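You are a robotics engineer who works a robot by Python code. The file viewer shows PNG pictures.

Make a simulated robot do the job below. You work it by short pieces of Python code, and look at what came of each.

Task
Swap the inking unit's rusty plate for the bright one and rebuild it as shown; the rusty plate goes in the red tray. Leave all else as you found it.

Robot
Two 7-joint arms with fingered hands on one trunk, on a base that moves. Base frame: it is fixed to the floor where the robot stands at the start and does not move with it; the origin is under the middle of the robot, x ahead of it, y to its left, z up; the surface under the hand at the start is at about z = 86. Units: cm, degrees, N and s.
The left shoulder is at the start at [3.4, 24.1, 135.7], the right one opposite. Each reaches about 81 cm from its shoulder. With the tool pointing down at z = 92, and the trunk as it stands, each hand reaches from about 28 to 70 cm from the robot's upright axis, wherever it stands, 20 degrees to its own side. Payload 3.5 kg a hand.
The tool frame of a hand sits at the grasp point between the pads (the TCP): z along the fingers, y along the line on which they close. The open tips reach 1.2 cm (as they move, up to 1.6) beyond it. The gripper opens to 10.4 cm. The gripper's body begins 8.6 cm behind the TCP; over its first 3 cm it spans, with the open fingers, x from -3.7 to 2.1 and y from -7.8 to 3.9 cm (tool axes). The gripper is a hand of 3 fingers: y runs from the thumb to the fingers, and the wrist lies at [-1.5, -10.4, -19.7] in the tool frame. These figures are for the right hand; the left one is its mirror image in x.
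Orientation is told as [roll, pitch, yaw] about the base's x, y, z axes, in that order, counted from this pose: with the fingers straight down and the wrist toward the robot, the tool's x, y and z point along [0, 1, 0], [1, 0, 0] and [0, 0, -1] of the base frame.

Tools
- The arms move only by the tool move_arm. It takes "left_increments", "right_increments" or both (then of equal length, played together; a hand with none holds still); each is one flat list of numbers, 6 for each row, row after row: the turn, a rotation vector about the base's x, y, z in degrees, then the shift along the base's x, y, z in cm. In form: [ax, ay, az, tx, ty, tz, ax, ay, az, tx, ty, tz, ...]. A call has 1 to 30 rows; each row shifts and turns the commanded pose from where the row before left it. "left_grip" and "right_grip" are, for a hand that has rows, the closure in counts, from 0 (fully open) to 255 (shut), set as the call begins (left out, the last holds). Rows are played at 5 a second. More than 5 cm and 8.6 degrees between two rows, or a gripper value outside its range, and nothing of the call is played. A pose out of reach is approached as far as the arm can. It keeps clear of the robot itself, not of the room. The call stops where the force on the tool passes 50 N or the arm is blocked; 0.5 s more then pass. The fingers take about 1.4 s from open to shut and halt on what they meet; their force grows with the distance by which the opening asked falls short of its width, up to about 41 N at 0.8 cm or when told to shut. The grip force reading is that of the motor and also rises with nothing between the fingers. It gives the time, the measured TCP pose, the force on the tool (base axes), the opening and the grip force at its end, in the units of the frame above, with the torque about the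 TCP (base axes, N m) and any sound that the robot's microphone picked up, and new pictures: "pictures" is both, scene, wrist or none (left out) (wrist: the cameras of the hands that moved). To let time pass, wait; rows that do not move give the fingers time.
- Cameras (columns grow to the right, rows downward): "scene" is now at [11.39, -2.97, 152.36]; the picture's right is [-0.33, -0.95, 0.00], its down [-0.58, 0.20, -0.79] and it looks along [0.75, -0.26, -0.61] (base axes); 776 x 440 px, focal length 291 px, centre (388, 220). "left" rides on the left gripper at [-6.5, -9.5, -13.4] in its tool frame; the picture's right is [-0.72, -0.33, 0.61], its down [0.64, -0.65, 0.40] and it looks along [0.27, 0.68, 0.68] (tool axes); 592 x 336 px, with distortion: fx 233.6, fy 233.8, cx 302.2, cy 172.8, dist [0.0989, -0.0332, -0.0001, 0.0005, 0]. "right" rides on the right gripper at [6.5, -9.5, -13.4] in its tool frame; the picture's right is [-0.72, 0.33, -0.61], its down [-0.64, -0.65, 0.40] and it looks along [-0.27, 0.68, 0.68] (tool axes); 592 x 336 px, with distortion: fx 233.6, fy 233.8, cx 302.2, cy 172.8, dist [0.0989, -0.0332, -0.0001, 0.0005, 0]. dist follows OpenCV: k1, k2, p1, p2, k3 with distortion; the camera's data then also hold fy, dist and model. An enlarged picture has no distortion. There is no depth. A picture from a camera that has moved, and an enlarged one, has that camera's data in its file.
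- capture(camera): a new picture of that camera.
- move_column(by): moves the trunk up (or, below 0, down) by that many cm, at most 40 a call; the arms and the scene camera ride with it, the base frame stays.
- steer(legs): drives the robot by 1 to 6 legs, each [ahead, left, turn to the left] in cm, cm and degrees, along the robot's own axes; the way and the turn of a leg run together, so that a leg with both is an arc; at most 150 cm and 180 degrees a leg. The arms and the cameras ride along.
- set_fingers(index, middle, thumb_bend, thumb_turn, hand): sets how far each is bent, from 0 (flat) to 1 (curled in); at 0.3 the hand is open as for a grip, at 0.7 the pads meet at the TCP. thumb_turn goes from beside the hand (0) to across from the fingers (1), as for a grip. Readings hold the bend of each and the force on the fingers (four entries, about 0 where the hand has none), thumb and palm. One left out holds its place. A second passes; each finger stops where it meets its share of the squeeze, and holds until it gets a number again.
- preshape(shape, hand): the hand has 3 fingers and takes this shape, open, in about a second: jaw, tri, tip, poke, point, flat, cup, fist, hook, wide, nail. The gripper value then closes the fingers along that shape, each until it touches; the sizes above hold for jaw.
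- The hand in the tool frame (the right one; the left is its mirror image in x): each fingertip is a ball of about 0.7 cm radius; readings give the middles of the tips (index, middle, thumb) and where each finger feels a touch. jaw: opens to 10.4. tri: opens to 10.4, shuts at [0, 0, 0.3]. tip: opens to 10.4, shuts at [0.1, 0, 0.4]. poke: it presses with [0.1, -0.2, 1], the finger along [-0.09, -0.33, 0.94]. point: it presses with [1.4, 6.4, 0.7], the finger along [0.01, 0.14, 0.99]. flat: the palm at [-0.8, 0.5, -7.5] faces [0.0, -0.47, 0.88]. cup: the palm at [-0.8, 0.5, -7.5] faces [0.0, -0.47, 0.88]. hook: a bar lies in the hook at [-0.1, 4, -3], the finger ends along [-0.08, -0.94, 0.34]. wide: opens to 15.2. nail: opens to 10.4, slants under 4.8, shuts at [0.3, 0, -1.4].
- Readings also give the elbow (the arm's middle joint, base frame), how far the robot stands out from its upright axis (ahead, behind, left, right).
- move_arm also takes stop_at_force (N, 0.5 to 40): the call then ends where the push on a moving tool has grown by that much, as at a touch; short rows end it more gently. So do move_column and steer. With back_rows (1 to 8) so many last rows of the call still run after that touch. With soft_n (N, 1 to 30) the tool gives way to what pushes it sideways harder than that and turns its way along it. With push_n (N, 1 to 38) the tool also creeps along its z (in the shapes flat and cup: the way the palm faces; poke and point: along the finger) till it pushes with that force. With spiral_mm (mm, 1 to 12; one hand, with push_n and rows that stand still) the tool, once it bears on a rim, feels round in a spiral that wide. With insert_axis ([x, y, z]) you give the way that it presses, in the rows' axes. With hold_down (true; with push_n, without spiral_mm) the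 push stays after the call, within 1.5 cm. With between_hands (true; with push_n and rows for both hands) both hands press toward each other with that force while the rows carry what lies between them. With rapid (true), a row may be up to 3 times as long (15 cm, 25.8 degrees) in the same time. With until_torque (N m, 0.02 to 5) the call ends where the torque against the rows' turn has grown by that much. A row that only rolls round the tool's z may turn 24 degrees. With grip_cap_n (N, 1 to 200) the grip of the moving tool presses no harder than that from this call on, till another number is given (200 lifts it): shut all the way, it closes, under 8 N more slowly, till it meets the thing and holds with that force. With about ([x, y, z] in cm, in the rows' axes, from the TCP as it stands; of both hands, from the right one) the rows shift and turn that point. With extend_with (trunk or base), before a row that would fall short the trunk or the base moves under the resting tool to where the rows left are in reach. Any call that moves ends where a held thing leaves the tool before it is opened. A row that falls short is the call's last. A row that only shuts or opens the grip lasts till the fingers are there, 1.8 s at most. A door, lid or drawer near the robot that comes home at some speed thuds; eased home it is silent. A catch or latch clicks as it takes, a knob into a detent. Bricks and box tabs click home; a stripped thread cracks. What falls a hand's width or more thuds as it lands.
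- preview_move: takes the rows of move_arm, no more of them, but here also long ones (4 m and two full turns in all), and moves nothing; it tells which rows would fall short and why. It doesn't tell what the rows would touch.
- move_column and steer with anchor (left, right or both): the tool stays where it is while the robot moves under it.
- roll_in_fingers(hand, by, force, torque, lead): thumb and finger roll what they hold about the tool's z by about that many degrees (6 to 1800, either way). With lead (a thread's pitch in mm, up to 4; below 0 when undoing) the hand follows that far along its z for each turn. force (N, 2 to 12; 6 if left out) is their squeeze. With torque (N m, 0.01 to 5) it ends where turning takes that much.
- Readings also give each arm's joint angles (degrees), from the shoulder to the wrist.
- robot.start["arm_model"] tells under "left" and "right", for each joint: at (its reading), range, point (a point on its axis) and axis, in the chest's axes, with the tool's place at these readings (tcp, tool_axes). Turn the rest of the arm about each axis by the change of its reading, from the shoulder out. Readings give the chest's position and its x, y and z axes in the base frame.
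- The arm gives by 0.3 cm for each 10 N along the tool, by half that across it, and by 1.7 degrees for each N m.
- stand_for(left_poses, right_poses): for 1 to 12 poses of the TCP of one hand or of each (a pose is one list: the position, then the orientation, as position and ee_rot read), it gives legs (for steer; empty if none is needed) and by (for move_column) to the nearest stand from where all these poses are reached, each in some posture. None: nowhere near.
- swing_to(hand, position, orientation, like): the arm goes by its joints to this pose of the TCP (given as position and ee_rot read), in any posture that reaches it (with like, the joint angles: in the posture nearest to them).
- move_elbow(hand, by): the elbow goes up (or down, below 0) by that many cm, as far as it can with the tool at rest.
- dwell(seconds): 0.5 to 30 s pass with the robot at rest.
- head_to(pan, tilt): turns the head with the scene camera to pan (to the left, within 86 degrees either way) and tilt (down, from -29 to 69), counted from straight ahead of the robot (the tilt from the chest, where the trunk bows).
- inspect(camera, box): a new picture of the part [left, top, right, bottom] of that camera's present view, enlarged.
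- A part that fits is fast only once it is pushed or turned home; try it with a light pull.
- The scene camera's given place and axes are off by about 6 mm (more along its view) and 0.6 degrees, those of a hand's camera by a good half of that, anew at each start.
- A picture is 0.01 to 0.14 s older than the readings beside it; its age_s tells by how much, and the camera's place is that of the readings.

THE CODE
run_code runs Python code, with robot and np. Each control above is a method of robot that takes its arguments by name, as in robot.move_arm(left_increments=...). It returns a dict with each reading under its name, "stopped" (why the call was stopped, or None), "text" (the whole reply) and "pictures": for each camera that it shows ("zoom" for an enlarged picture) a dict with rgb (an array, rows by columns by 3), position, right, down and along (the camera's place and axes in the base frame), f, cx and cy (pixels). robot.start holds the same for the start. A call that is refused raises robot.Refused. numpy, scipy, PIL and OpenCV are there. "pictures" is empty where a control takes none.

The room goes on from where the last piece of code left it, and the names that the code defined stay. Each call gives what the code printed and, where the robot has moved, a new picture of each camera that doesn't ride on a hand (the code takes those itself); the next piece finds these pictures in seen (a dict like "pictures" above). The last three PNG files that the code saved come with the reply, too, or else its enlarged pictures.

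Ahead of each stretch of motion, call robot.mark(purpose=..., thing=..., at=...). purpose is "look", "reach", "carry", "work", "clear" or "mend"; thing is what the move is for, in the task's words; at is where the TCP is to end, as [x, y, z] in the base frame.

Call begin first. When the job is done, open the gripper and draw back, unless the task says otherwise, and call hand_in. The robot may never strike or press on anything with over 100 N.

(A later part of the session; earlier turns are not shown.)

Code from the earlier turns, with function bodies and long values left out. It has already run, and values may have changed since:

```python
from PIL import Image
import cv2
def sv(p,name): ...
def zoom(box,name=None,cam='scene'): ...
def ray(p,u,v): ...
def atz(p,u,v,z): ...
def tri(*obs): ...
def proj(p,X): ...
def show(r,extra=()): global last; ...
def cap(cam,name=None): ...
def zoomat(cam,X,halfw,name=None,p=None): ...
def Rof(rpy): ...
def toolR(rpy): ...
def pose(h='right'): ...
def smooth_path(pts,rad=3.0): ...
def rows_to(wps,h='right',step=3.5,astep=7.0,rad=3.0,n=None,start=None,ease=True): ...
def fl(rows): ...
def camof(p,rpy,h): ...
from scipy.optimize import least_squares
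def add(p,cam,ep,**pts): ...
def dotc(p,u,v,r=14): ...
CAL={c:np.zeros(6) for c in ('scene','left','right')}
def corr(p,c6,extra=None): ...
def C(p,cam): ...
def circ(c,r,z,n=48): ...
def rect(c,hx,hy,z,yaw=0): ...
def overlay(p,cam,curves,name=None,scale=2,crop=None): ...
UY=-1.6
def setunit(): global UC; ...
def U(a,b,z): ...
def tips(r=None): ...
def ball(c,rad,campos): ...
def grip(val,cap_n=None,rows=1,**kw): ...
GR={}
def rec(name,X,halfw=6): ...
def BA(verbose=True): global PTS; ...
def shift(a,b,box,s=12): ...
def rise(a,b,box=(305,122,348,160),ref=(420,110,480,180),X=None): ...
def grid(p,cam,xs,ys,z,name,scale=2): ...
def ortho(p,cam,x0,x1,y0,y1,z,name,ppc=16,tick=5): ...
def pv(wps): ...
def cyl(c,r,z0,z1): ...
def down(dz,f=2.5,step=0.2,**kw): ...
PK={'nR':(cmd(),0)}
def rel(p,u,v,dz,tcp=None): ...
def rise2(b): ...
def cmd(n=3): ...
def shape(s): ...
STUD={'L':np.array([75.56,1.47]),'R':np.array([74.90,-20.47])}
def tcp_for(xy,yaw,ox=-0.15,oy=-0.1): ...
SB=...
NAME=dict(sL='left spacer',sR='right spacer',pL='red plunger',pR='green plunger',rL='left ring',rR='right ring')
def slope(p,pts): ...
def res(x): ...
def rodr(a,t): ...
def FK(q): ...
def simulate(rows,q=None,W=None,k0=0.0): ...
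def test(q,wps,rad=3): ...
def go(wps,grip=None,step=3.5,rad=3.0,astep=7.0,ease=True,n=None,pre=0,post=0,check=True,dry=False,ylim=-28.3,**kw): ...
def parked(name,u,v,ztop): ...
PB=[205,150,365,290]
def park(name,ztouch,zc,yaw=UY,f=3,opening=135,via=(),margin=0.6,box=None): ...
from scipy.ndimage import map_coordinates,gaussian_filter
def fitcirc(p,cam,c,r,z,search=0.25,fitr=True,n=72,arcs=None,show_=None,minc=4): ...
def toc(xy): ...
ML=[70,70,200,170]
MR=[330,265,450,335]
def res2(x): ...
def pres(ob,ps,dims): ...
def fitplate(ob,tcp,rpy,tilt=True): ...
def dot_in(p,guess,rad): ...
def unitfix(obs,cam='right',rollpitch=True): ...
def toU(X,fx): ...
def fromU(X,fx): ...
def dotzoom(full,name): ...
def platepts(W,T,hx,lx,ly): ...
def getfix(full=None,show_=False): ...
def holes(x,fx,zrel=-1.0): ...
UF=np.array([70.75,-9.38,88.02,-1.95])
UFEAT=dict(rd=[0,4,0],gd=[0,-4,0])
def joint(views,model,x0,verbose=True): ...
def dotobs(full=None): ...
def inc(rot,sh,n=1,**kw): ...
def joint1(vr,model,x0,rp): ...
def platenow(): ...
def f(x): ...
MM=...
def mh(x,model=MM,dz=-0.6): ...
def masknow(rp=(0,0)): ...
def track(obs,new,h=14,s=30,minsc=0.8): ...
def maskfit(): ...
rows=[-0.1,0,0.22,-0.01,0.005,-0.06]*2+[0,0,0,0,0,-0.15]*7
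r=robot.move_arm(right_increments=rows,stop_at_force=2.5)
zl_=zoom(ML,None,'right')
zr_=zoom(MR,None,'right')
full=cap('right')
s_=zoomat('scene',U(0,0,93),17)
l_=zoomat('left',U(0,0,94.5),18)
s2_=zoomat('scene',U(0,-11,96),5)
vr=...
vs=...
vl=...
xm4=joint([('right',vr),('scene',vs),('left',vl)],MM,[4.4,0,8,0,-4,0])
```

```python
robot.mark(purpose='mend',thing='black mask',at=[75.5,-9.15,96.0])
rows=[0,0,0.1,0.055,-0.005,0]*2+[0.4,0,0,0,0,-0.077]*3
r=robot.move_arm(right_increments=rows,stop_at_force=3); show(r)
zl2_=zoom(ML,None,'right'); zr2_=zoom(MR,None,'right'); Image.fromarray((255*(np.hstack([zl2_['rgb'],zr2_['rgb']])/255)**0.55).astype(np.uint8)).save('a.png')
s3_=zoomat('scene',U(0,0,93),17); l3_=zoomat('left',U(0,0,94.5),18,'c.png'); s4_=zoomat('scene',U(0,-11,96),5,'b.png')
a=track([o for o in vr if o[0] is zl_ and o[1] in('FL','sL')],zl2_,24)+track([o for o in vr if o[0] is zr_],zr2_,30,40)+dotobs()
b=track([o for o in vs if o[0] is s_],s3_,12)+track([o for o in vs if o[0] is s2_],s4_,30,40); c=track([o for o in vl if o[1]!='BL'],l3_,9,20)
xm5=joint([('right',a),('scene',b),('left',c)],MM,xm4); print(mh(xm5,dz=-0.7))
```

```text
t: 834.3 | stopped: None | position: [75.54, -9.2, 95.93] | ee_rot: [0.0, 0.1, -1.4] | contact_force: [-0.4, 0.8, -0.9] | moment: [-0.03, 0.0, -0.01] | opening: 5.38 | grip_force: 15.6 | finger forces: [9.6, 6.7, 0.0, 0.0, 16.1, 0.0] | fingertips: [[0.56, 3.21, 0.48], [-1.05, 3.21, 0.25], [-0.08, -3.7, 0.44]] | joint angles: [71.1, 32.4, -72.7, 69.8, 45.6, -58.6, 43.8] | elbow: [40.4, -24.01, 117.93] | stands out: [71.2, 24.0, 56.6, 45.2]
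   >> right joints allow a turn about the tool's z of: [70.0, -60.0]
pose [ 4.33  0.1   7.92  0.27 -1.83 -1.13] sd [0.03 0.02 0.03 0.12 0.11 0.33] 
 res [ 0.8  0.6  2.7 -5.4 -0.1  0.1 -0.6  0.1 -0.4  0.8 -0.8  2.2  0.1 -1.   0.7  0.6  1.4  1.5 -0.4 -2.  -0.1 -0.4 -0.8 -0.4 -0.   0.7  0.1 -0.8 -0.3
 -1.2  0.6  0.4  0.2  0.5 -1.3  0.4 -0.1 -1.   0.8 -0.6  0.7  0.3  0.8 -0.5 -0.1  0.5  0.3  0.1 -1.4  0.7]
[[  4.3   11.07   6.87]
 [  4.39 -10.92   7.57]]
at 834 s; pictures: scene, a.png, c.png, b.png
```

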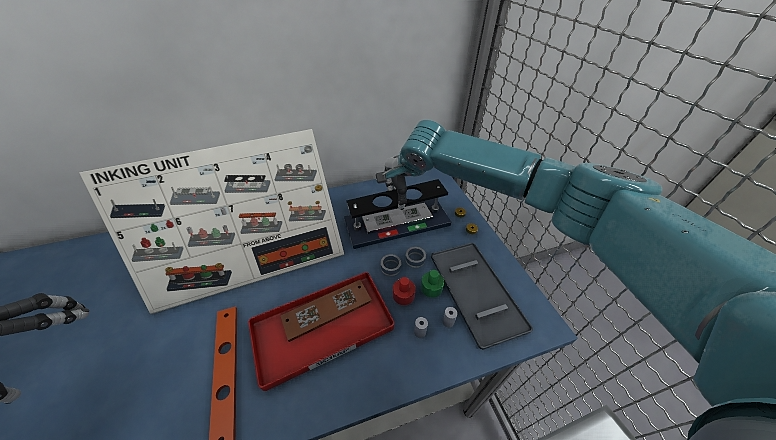

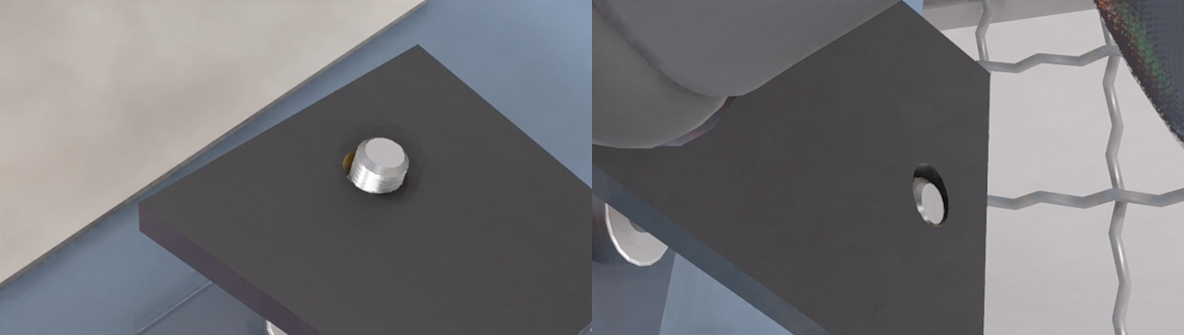

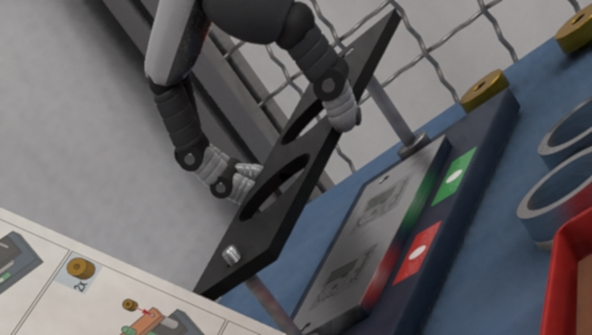

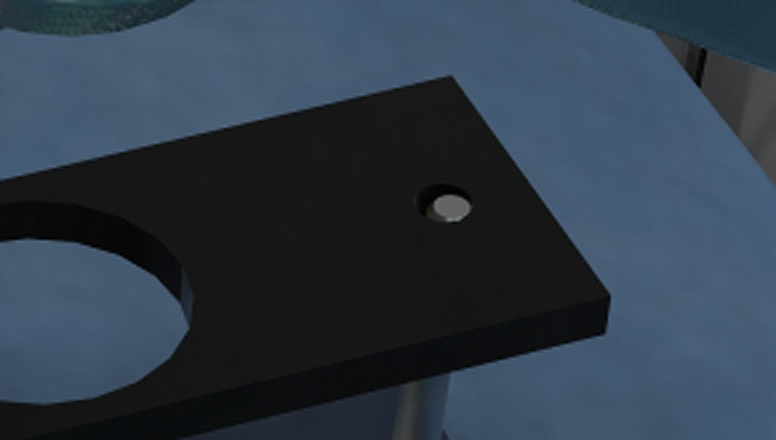

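```python
robot.mark(purpose='work',thing='black mask',at=[75.5,-9.25,89.9])
rows=[0.5,0,-0.05,0,-0.025,-0.35]*3+[0,0,0,0,0,-0.5]*9+[0,0,0,0,0,-0.2]*5
r=robot.move_arm(right_increments=rows,stop_at_force=4); show(r); print(cmd())
zl2_=zoom(ML,None,'right'); zr2_=zoom(MR,None,'right'); Image.fromarray((255*(np.hstack([zl2_['rgb'],zr2_['rgb']])/255)**0.55).astype(np.uint8)).save('a.png')
zoomat('left',U(-1,0,90),14,'c.png'); zoomat('scene',U(0,0,91),16,'b.png');
```

```text
t: 838.0 | stopped: stopped in row 16 (right hand): the force on the tool changed by as much as was asked; the commanded pose now lies on the row's line, as far along as the tool got | position: [75.58, -9.04, 89.88] | ee_rot: [1.2, 0.1, -1.7] | contact_force: [-0.6, 0.4, 1.1] | moment: [0.01, -0.02, -0.03] | opening: 5.35 | grip_force: 15.9 | finger forces: [9.7, 5.9, 0.1, 0.0, 15.7, 0.1] | fingertips: [[0.56, 3.21, 0.48], [-1.12, 3.17, 0.31], [-0.08, -3.7, 0.44]] | joint angles: [66.7, 29.9, -74.7, 62.9, 44.0, -50.0, 44.5] | elbow: [40.39, -22.63, 115.61] | stands out: [71.2, 24.0, 56.6, 43.9]
   >> right joints allow a turn about the tool's z of: [60.0, -50.0]
   >> stopped in row 16 (right hand): the force on the tool changed by as much as was asked; the commanded pose now lies on the row's line, as far along as the tool got
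[75.5  -9.24 89.96]
at 838 s; pictures: scene, a.png, c.png, b.png
```

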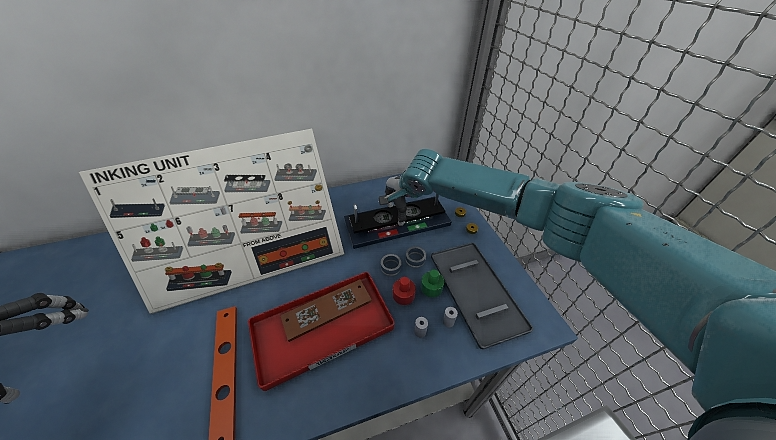

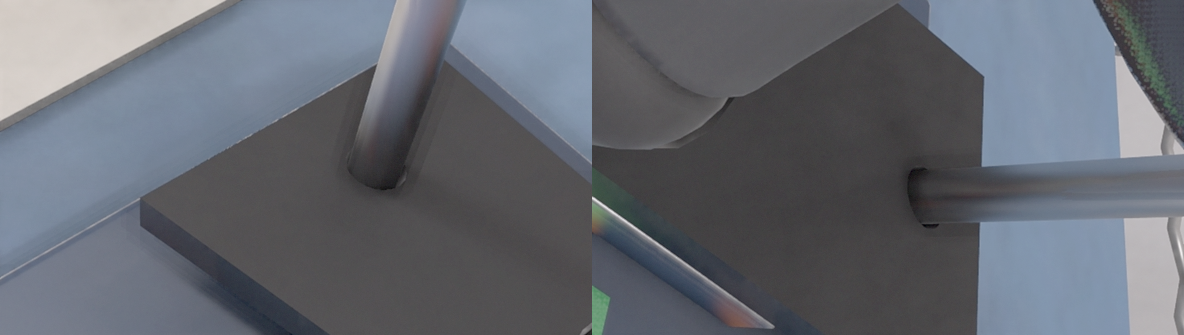

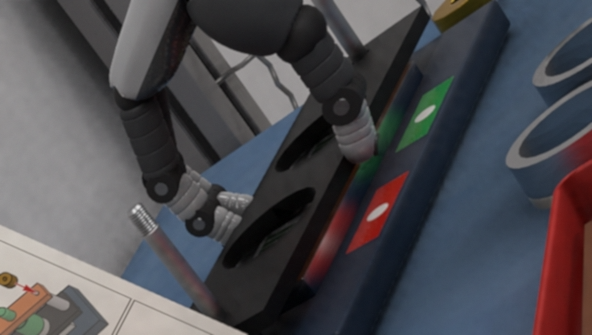

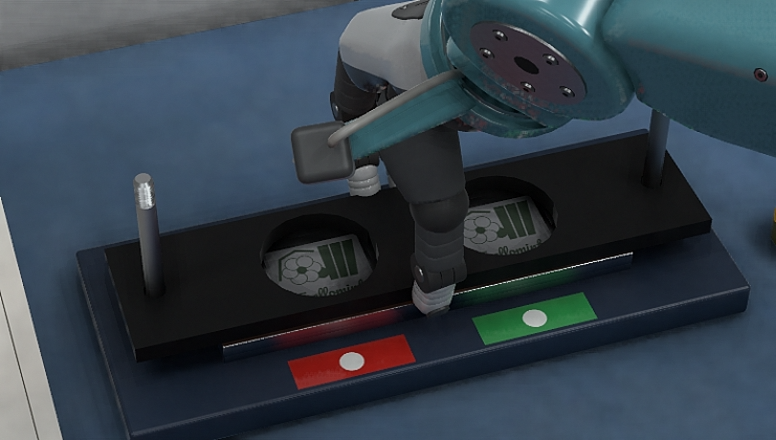

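```python
robot.mark(purpose='clear',thing='black mask',at=[75.4,-9.2,93.5])
r=grip(72); c=cmd()
r=go([([c[0],c[1],93.5],UY)],step=2)
r=robot.move_elbow(hand='right',by=-9.5); show(r)
def unitcam(full=None):
    """function that gives a right-camera picture corrected into the nominal unit frame, from the two dots"""
    do=dotobs(full)
    f=lambda e:np.r_[np.concatenate([(proj(corr(p,CAL['right'],e),fromU(UFEAT[n],UF))-[u,v])/s for p,n,u,v,s in do]),e/[.3,.3,.3,.13,.13,.3]]
    e=least_squares(f,np.zeros(6)).x; print('view offset',e); return e
def CU(p,e):
    q=corr(p,CAL['right'],e); q=corr(q,np.zeros(6)); q['_raw']=True; return q
_C=C
def C(p,cam): return p if p.get('_raw') else _C(p,cam)
full=cap('right'); e=unitcam(full); zh=zoomat('right',fromU([4.37,4,1.9],UF),5,None,full)
q=CU(zh,e); a=fitcirc(q,'right',fromU([4.37,4,1.9],UF),2.5,UF[2]+1.9,0.2,show_='a.png',minc=0.8); print(a,toU([*a[0],0],UF))
sx=zoomat('scene',U(0,0,90),15,'b.png')
```

```text
t: 839.1 | stopped: None | position: [75.56, -9.04, 89.84] | ee_rot: [1.2, 0.1, -1.7] | contact_force: [1.0, -0.4, -0.4] | moment: [-0.03, 0.03, -0.03] | opening: 7.57 | grip_force: 0.0 | finger forces: [0.0, 0.1, 0.0, 0.1, 0.0, 0.0] | fingertips: [[0.55, 4.36, 0.42], [-1.12, 4.38, 0.38], [0.0, -4.55, 0.28]] | joint angles: [66.7, 29.9, -74.6, 62.8, 44.0, -50.0, 44.5] | elbow: [40.39, -22.63, 115.61] | stands out: [71.7, 24.0, 56.6, 43.9]
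   >> right joints allow a turn about the tool's z of: [60.0, -50.0]
t: 839.9 | stopped: None | position: [75.55, -9.28, 93.48] | ee_rot: [0.5, 0.3, -1.8] | contact_force: [0.4, -0.4, 0.0] | moment: [0.02, -0.02, -0.02] | opening: 7.57 | grip_force: 0.0 | finger forces: [0.1, 0.0, 0.0, 0.0, 0.0, 0.0] | fingertips: [[0.55, 4.36, 0.42], [-1.14, 4.55, 0.4], [0.02, -4.46, 0.34]] | joint angles: [69.4, 31.7, -73.5, 67.3, 45.0, -55.5, 44.2] | elbow: [40.84, -23.44, 116.88] | stands out: [71.8, 24.0, 56.6, 44.8]
   >> right joints allow a turn about the tool's z of: [70.0, -50.0]
t: 841.8 | stopped: None | position: [75.56, -9.23, 93.48] | ee_rot: [0.6, 0.3, -1.8] | contact_force: [-0.7, 0.0, -0.3] | moment: [-0.01, -0.01, -0.03] | opening: 7.57 | grip_force: 0.0 | finger forces: [0.0, 0.0, 0.0, 0.1, 0.0, 0.0] | fingertips: [[0.55, 4.36, 0.42], [-1.14, 4.55, 0.4], [0.02, -4.46, 0.34]] | joint angles: [47.3, 10.5, -16.2, 67.1, 11.8, -70.9, 13.0] | elbow: [38.07, -14.83, 107.88] | stands out: [71.8, 24.0, 56.6, 34.9]
view offset [-0.04 -0.08 -0.07 -0.01  0.    0.12]
(array([75.34, -5.52]), np.float64(2.471179973639195), 67) [  4.45   4.01 -88.02]
at 842 s; pictures: scene, a.png, b.png
```

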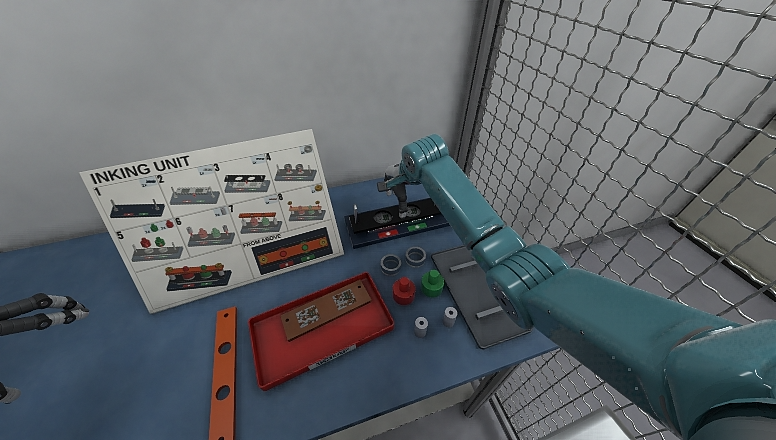

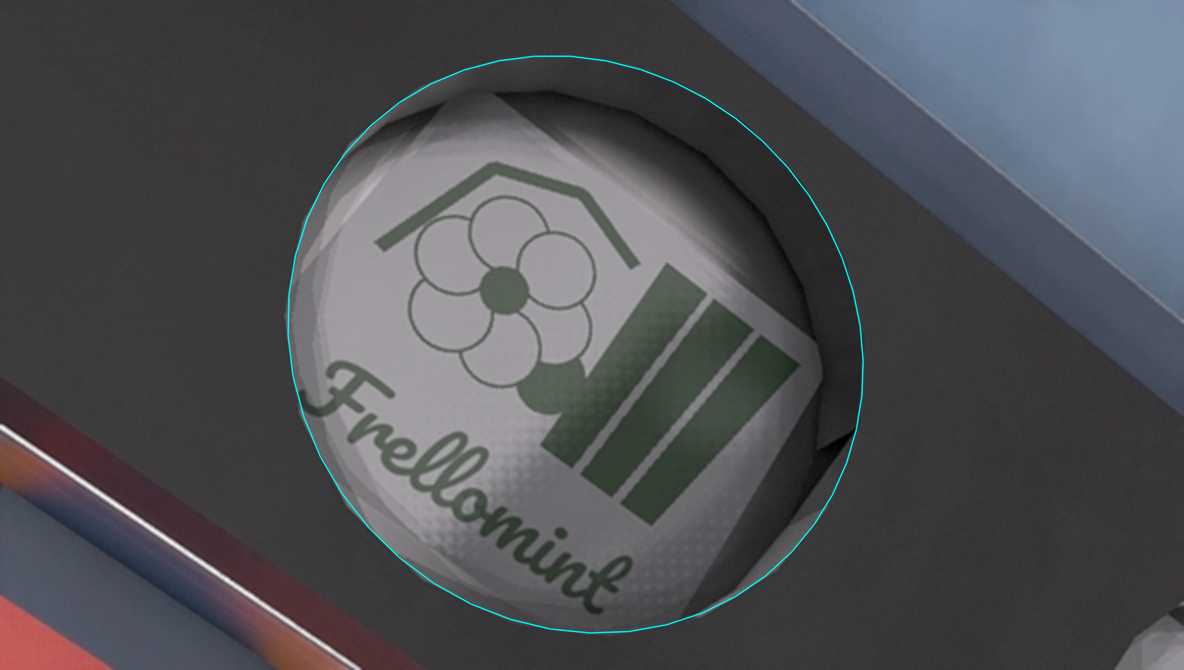

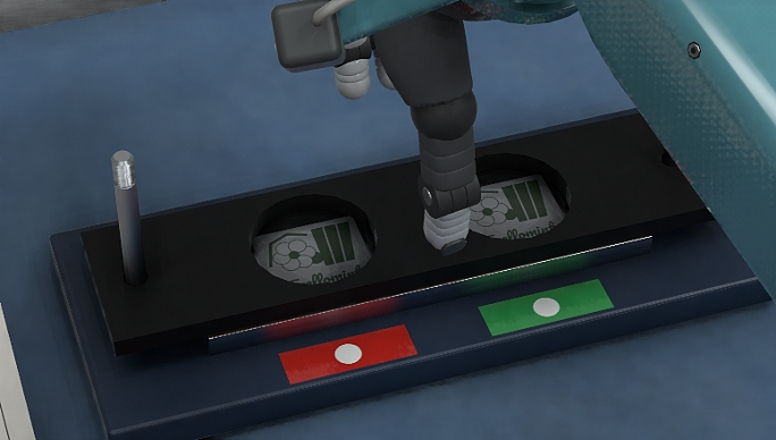

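```python
HOLE={'L':np.array([4.45,4.01]),'R':np.array([4.43,-3.99])}
def fetch_ring(name,wps):
    t=tcp_for(PK[name],UY,ox=-0.15,oy=-0.2)
    robot.mark(purpose='reach',thing=NAME[name],at=[t[0],t[1],88.2])
    r=go(wps+[([t[0],t[1],93],UY),([t[0],t[1],90.2],UY)],rad=2,grip=98)
    z=zoomat('right',PK[name],7,None); off=pose()[0]-cmd()
    a=fitcirc(z,'right',PK[name][:2]+off[:2],2.4,88.35+off[2],show_='a.png'); X=a[0]-off[:2]; print(a,X)
    assert a[2]>35 and np.linalg.norm(X-PK[name][:2])<0.5
    t=tcp_for(X,UY,ox=-0.15,oy=-0.2)
    r=go([([t[0],t[1],88.2],UY)],step=1.0,stop_at_force=4); assert not r['stopped']
    r=grip(255,10,rows=8); print(r['right_touch']); assert r['right_finger forces'][4]>5
    zoom(PB,'b.png','right')
fetch_ring('rL',[([69,-6,94],UY)])
```

```text
elbow ymin -15.1 zmin 100.3 wrist ymin -9.7 q end [ 23.  10. -22. 103.   1. -82.  25.]
t: 843.6 | stopped: None | position: [62.31, -2.4, 90.18] | ee_rot: [-0.2, -0.1, -1.2] | contact_force: [-0.1, -1.0, -0.1] | moment: [0.02, 0.0, 0.0] | opening: 6.49 | grip_force: 0.1 | finger forces: [0.0, 0.0, 0.1, 0.0, 0.1, 0.0] | fingertips: [[0.63, 3.98, 0.35], [-1.15, 3.93, 0.47], [0.05, -4.07, 0.34]] | joint angles: [24.1, 12.4, -24.0, 102.7, 3.0, -82.2, 27.1] | elbow: [28.16, -15.53, 100.49] | stands out: [58.3, 24.0, 56.6, 35.8]
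   >> right joints allow a turn about the tool's z of: [130.0, -140.0]
(array([62.04, -2.39]), np.float64(2.3145503339113187), 13) [61.99 -2.6 ]
Traceback (most recent call last):
  File "code122", line 13, in <module>
    fetch_ring('rL',[([69,-6,94],UY)])
    ~~~~~~~~~~^^^^^^^^^^^^^^^^^^^^^^^^
  File "code122", line 8, in fetch_ring
    assert a[2]>35 and np.linalg.norm(X-PK[name][:2])<0.5
           ^^^^^^^^^^^^^^^^^^^^^^^^^^^^^^^^^^^^^^^^^^^^^^
AssertionError
at 844 s; pictures: scene, a.png
```

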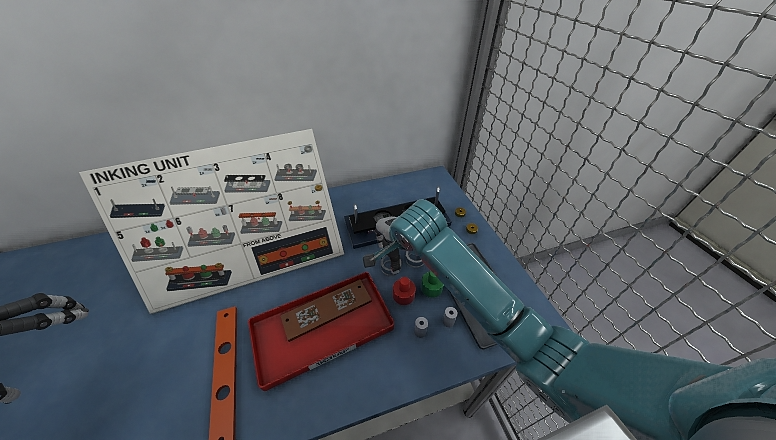

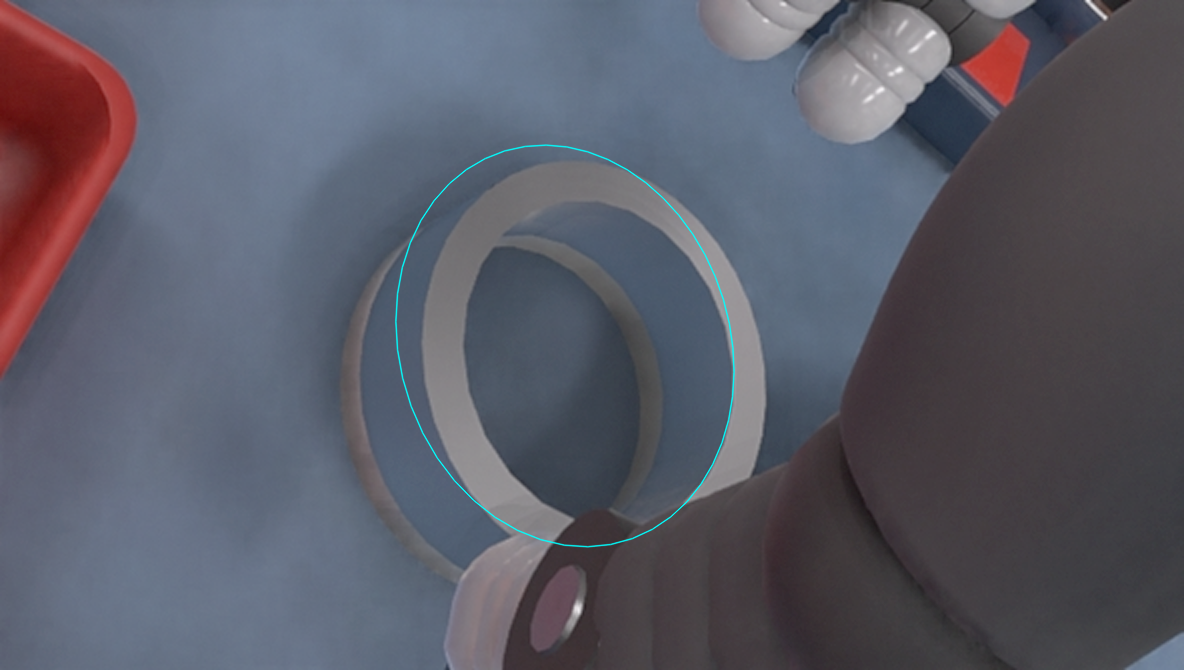

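```python
def findcirc(p,cam,c,radii,z,rng=0.7):
    q=C(p,cam); im=gaussian_filter(p['rgb'].astype(float),(1.5,1.5,0)); th=np.linspace(0,2*np.pi,60,endpoint=False); best=(-1,None)
    for dx in np.arange(-rng,rng+.01,0.05):
        for dy in np.arange(-rng,rng+.01,0.05):
            s=0
            for r in radii:
                v=[]
                for rr in (r-0.05,r+0.05):
                    uv=proj(q,np.c_[c[0]+dx+rr*np.cos(th),c[1]+dy+rr*np.sin(th),np.full(60,z)]).astype(int)
                    v.append(im[np.clip(uv[:,1],0,im.shape[0]-1),np.clip(uv[:,0],0,im.shape[1]-1)])
                s+=np.minimum(np.linalg.norm(v[0]-v[1],axis=1),20).mean()
            if s>best[0]: best=(s,np.array([c[0]+dx,c[1]+dy]))
    return best[1]
def ringfit(p,c,z,show_=None):
    c0=findcirc(p,'right',c,(2.4,1.89),z)
    a=fitcirc(p,'right',c0,2.4,z,0.12,minc=1.5); b=fitcirc(p,'right',c0,1.89,z,0.12,minc=1.5)
    if show_: overlay(p,'right',[circ(a[0],a[1],z),circ(b[0],b[1],z)],show_)
    print('ring',a,b); return (a[0]+b[0])/2,(a[1]/2.4+b[1]/1.885)/2,a[2]+b[2]
def grip_ring(name):
    z=zoomat('right',PK[name],7,None); off=pose()[0]-cmd()
    X,k,n=ringfit(z,PK[name][:2]+off[:2],88.35+off[2],'a.png'); X=X-off[:2]; print(X,k,n,off)
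    assert n>70 and np.linalg.norm(X-PK[name][:2])<0.7
    t=tcp_for(X,UY,ox=-0.15,oy=-0.2)
    r=go([([t[0],t[1],88.2],UY)],step=1.0,stop_at_force=4); assert not r['stopped']
    r=grip(255,10,rows=8); print(r['right_touch']); assert r['right_finger forces'][4]>5
    zoom(PB,'b.png','right')
grip_ring('rL')
```

```text
ring (array([62.04, -2.84]), np.float64(2.393271946066835), 59) (array([62.05, -2.84]), np.float64(1.8800942549862674), 63)
[61.99 -3.06] 0.997297063472925 122 [ 0.05  0.22 -0.03]
t: 845.0 | stopped: None | position: [62.17, -2.92, 88.15] | ee_rot: [-0.3, -0.1, -1.7] | contact_force: [-0.4, 0.4, 0.3] | moment: [-0.02, 0.04, 0.02] | opening: 6.49 | grip_force: 0.0 | finger forces: [0.0, 0.1, 0.0, 0.0, 0.0, 0.1] | fingertips: [[0.63, 3.98, 0.35], [-1.15, 3.93, 0.47], [0.05, -4.07, 0.34]] | joint angles: [22.4, 12.6, -24.1, 100.6, 2.1, -78.6, 27.6] | elbow: [27.32, -15.43, 100.22] | stands out: [58.2, 24.0, 56.6, 35.9]
   >> right joints allow a turn about the tool's z of: [130.0, -130.0]
t: 847.8 | stopped: None | position: [62.17, -2.89, 88.15] | ee_rot: [-0.3, -0.1, -1.7] | contact_force: [0.3, 0.4, 0.3] | moment: [0.03, -0.04, 0.02] | opening: 3.89 | grip_force: 10.0 | finger forces: [6.8, 3.8, 0.0, 0.1, 10.2, 0.0] | fingertips: [[0.57, 2.55, 0.37], [-1.13, 2.6, 0.28], [-0.06, -3.03, 0.32]] | joint angles: [22.4, 12.6, -24.1, 100.6, 2.1, -78.6, 27.6] | elbow: [27.32, -15.43, 100.22] | stands out: [57.4, 24.0, 56.6, 35.9]
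   >> right joints allow a turn about the tool's z of: [130.0, -130.0]
[[0.47, 2.13, 0.47], [-1.0, 2.09, 0.44], [-0.06, -2.42, 0.31]]
at 848 s; pictures: scene, a.png, b.png
```

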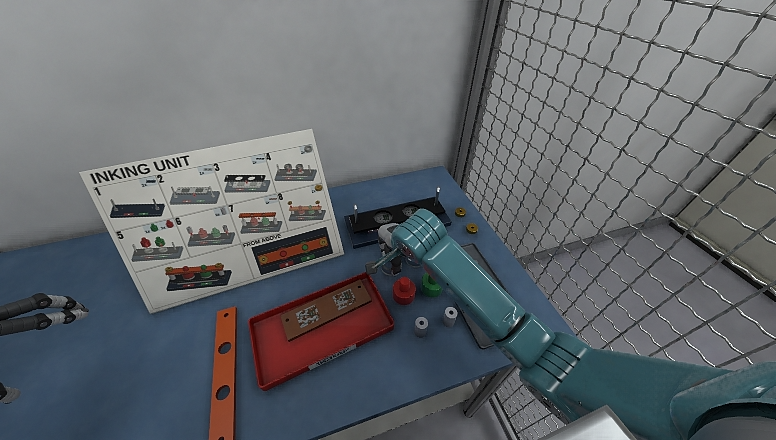

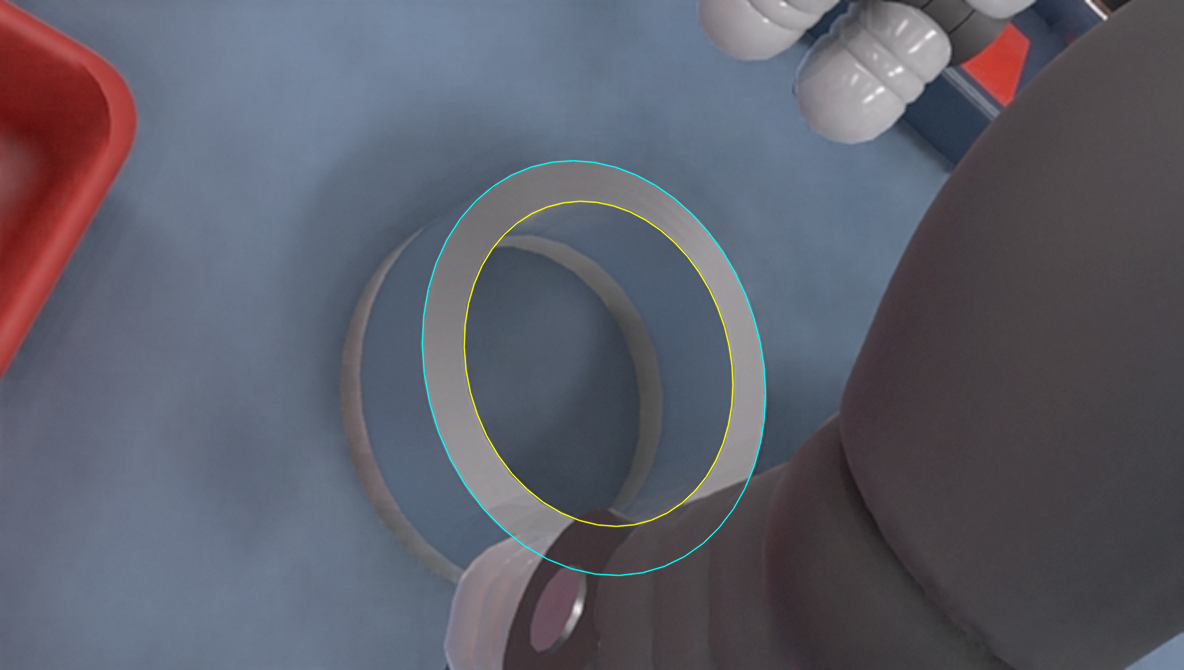

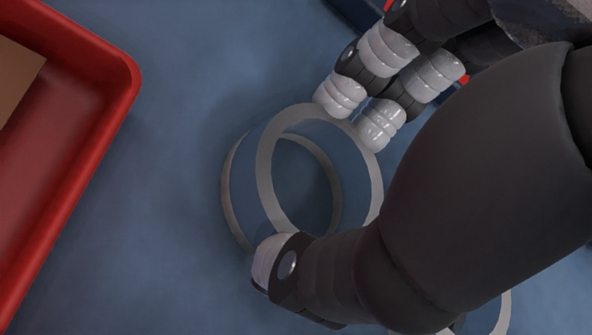

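```python
def over(side,z,ox=-0.15,oy=-0.2,tab=HOLE):
    X=fromU([*tab[side],0],UF); t=tcp_for(X,UY,ox=ox,oy=oy); return [t[0],t[1],z]
c=cmd(); T_=over('L',92.2)
robot.mark(purpose='carry',thing='left ring',at=[T_[0],T_[1],90.85])
r=go([([c[0],c[1],93.3],UY),([T_[0],T_[1],93.8],UY),(T_,UY)],rad=1.6,step=2.8)
full=cap('right','b.png'); zr1=zoomat('right',fromU([4.0,4,2.8],UF),6,None,full); overlay(zr1,'right',[],'a.png'); zl1=zoomat('left',fromU([3.5,4,2.6],UF),6.5); overlay(zl1,'left',[],'c.png');
```

```text
elbow ymin -15.7 zmin 100.5 wrist ymin -6.6 q end [ 48.   8. -21.  66.   9. -69.  18.]
t: 850.1 | stopped: None | position: [75.49, -5.5, 92.13] | ee_rot: [0.1, 0.1, -1.7] | contact_force: [0.7, -0.5, -0.4] | moment: [-0.01, -0.02, 0.01] | opening: 3.84 | grip_force: 9.7 | finger forces: [6.7, 3.7, 0.0, 0.1, 9.9, 0.0] | fingertips: [[0.57, 2.55, 0.37], [-1.15, 2.42, 0.44], [0.07, -3.09, 0.3]] | joint angles: [49.3, 11.5, -27.9, 65.2, 14.1, -68.0, 22.9] | elbow: [38.49, -14.88, 107.99] | stands out: [70.8, 24.0, 56.6, 35.7]
   >> right joints allow a turn about the tool's z of: [60.0, -60.0]
at 850 s; pictures: scene, b.png, a.png, c.png
```

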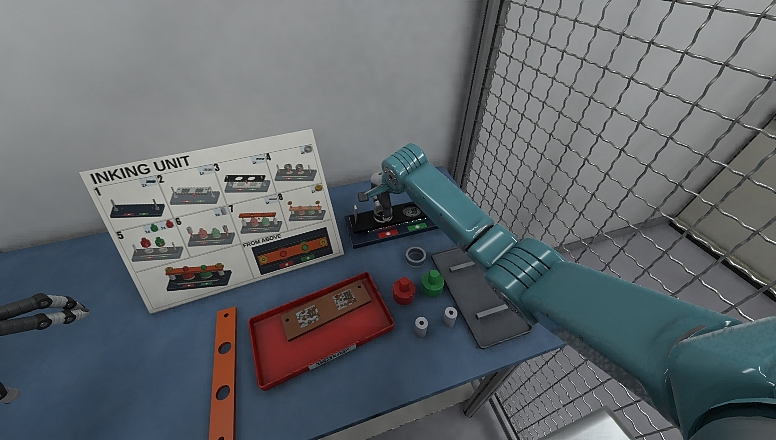

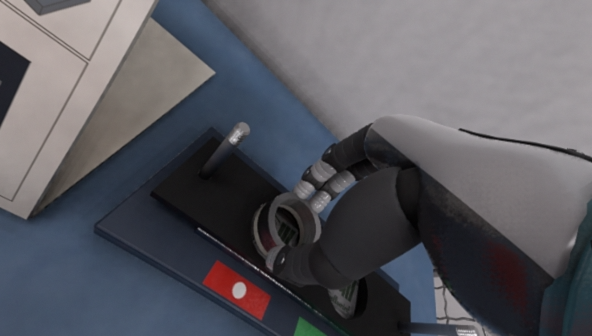

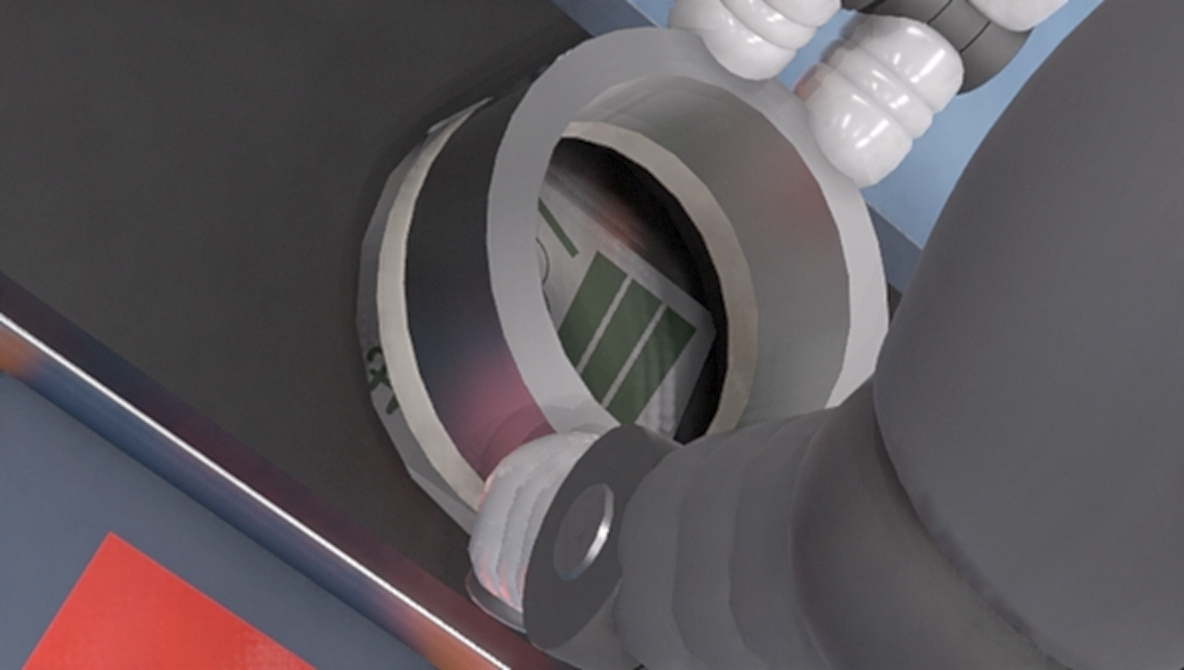

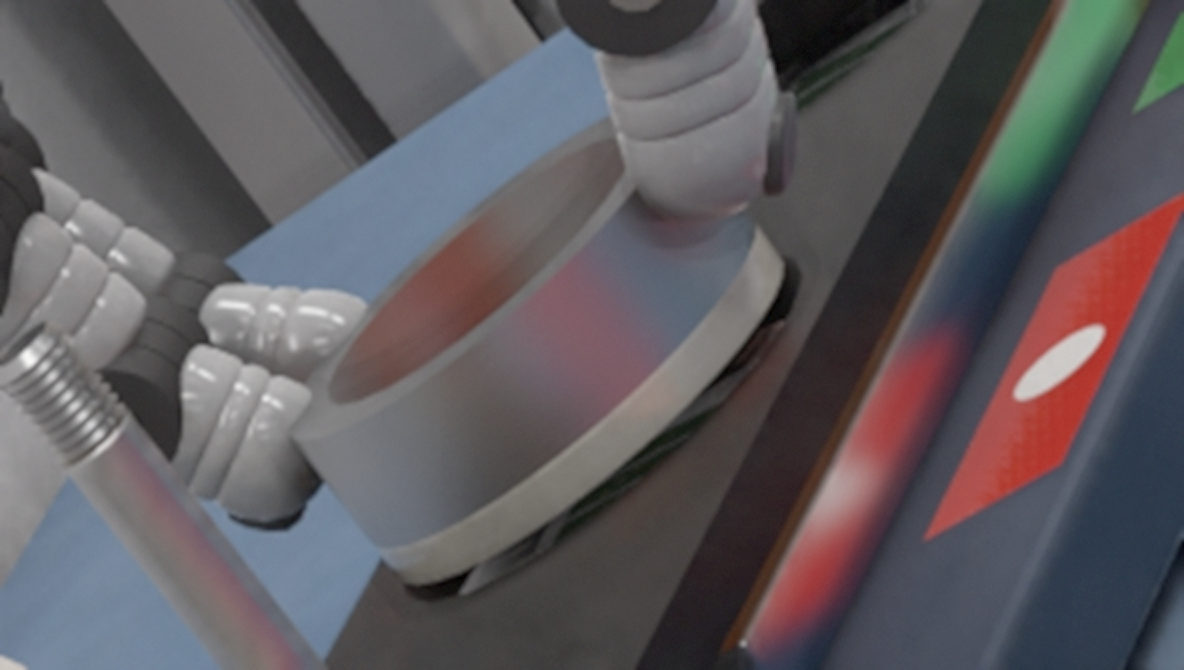

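```python
import inspect as _I
print(cmd(), pose())
print(PK); print(GR.keys())
```

```text
[75.6  -5.39 92.23] (array([75.49, -5.5 , 92.13]), array([ 0.1,  0.1, -1.7]))
{'nR': array([ 72.2 , -26.98,  87.99]), 'nL': array([ 65.5 , -26.87,  87.96]), 'sL': array([45.2 , -3.16, 90.55]), 'sR': array([45.36, -9.38, 90.5 ]), 'pR': array([53.31, -9.23, 92.63]), 'pL': array([53.74, -2.75, 92.63]), 'rR': array([62.16, -9.28, 88.35]), 'rL': array([62.06, -2.72, 88.35])}
dict_keys(['nR', 'nR_off', 'nR_park', 'nL_park', 'bar', 'bar_park', 'sL', 'sL_park', 'sR', 'sR_park', 'pR', 'pR_park', 'pL', 'pL_park', 'rR', 'rR_park', 'rL', 'rL_park', 'mask', 'mask_park', 'plate'])
at 850 s; pictures: scene
```

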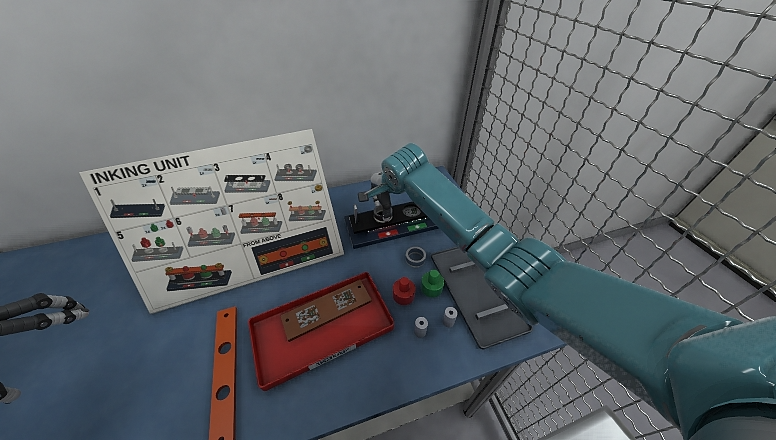

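```python
Image.fromarray(zr1['rgb']).save('a.png'); Image.fromarray(zl1['rgb']).save('b.png')
print(PB,SB,HOLE,STUD,UF)
```

```text
[205, 150, 365, 290] [240, 150, 360, 260] {'L': array([4.45, 4.01]), 'R': array([ 4.43, -3.99])} {'L': array([75.56,  1.47]), 'R': array([ 74.9 , -20.47])} [70.75 -9.38 88.02 -1.95]
at 850 s; pictures: a.png, b.png
```

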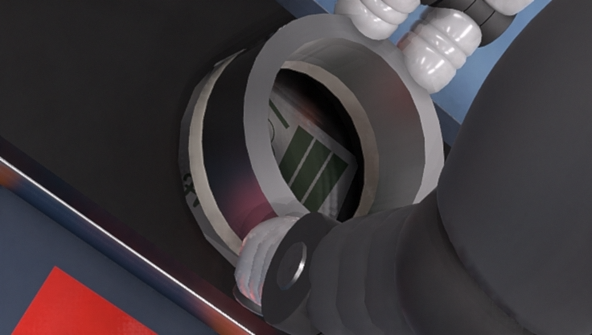

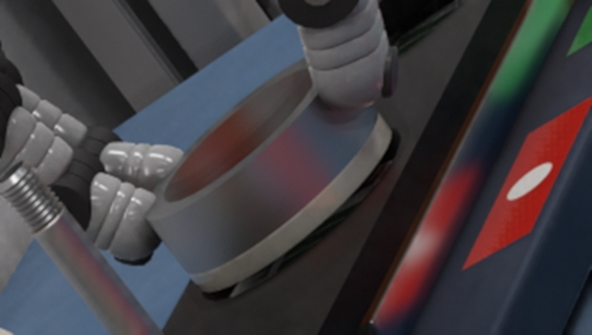

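```python
tc=pose()[0]; off=tc-cmd(); print(off)
H=fromU([*HOLE['L'],0],UF); print(H)
X,k,n=ringfit(zr1,H[:2]+off[:2],92.3,None); print(X,k,n)
a=overlay(zr1,'right',[circ(X,2.4,92.3),circ(X,2.4,90.3),circ(H[:2]+off[:2],2.47,89.9)],'a.png')
b=overlay(zl1,'left',[circ(X,2.4,92.3),circ(X,2.4,90.3),circ(H[:2]+off[:2],2.47,89.9)],'b.png')
```

```text
[-0.11 -0.11 -0.1 ]
[75.33 -5.52 88.02]
ring (array([75.44, -5.4 ]), np.float64(2.3622690999513822), 48) (array([75.44, -5.41]), np.float64(1.8615960392158966), 56)
[75.44 -5.41] 0.9859314486656175 104
at 850 s; pictures: scene, a.png, b.png
```

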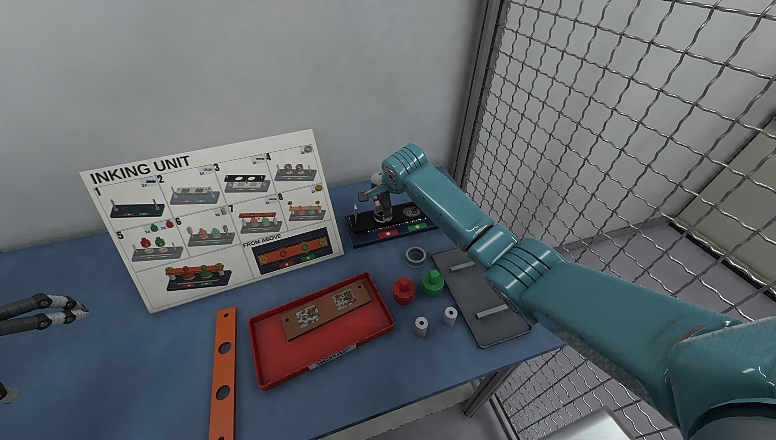

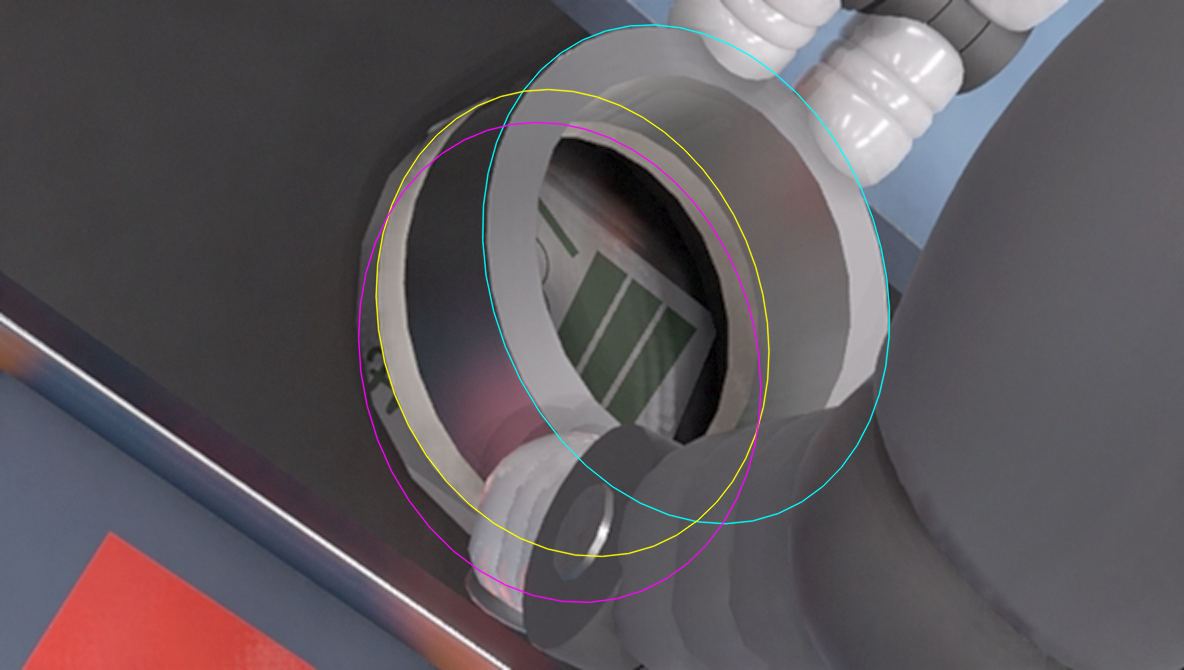

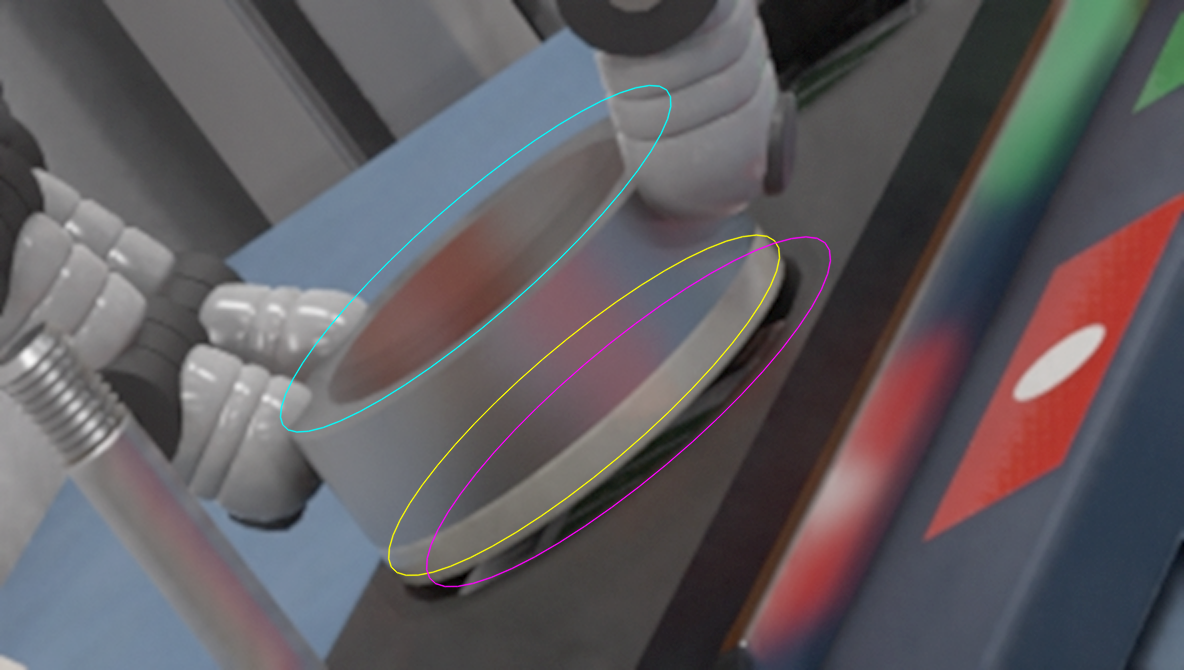

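```python
def cfit(p,cam,pts,z,r,sc=2):
    q=C(p,cam); P=np.array([atz(q,u/sc,v/sc,z) for u,v in pts])[:,:2]
    f=least_squares(lambda x:np.linalg.norm(P-x,axis=1)-r,H[:2],loss='soft_l1',f_scale=0.03); return f.x,f.fun.round(2)
hr=[(490,97),(430,125),(390,170),(362,232),(358,300),(370,395),(405,475),(462,530)]
rr=[(410,160),(378,270),(385,360),(425,455),(478,510)]
hl=[(410,592),(440,601),(500,585),(600,520),(700,430),(790,310),(800,275),(785,255)]
rl=[(385,555),(400,580),(440,583),(520,540),(620,465),(720,355),(780,280),(780,245)]
print(cfit(zr1,'right',hr,89.9,2.47),cfit(zl1,'left',hl,89.9,2.47))
for z in (90.1,90.2,90.3): print(z,cfit(zr1,'right',rr,z,2.4),cfit(zl1,'left',rl,z,2.4))
for nm,p in (('a.png',zr1),('b.png',zl1)):
    im=cv2.resize(np.ascontiguousarray(p['rgb']),None,fx=2,fy=2,interpolation=cv2.INTER_CUBIC); im=(255*(im/255.)**0.55).astype(np.uint8)
    for u,v in (hr if p is zr1 else hl): cv2.circle(im,(u,v),2,(255,0,255),-1)
    for u,v in (rr if p is zr1 else rl): cv2.circle(im,(u,v),2,(255,255,0),-1)
    Image.fromarray(im).save(nm)
```

```text
(array([75.47, -5.42]), array([ 0.01,  0.02,  0.  , -0.  , -0.06, -0.02,  0.04,  0.02])) (array([75.51, -5.51]), array([-0.07, -0.07,  0.07,  0.07, -0.02, -0.09, -0.04,  0.04]))
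90.1 (array([75.55, -5.45]), array([ 0.03, -0.02, -0.02,  0.02,  0.01])) (array([75.71, -5.73]), array([ 0.08, -0.03,  0.07,  0.02, -0.01, -0.22,  0.08,  0.1 ]))
90.2 (array([75.5 , -5.42]), array([ 0.03, -0.02, -0.01,  0.02,  0.01])) (array([75.54, -5.44]), array([ 0.07, -0.04,  0.07,  0.02, -0.01, -0.23,  0.07,  0.08]))
90.3 (array([75.46, -5.38]), array([ 0.02, -0.02, -0.01,  0.02,  0.  ])) (array([75.36, -5.15]), array([ 0.06, -0.04,  0.07,  0.02, -0.01, -0.23,  0.05,  0.07]))
at 850 s; pictures: a.png, b.png
```

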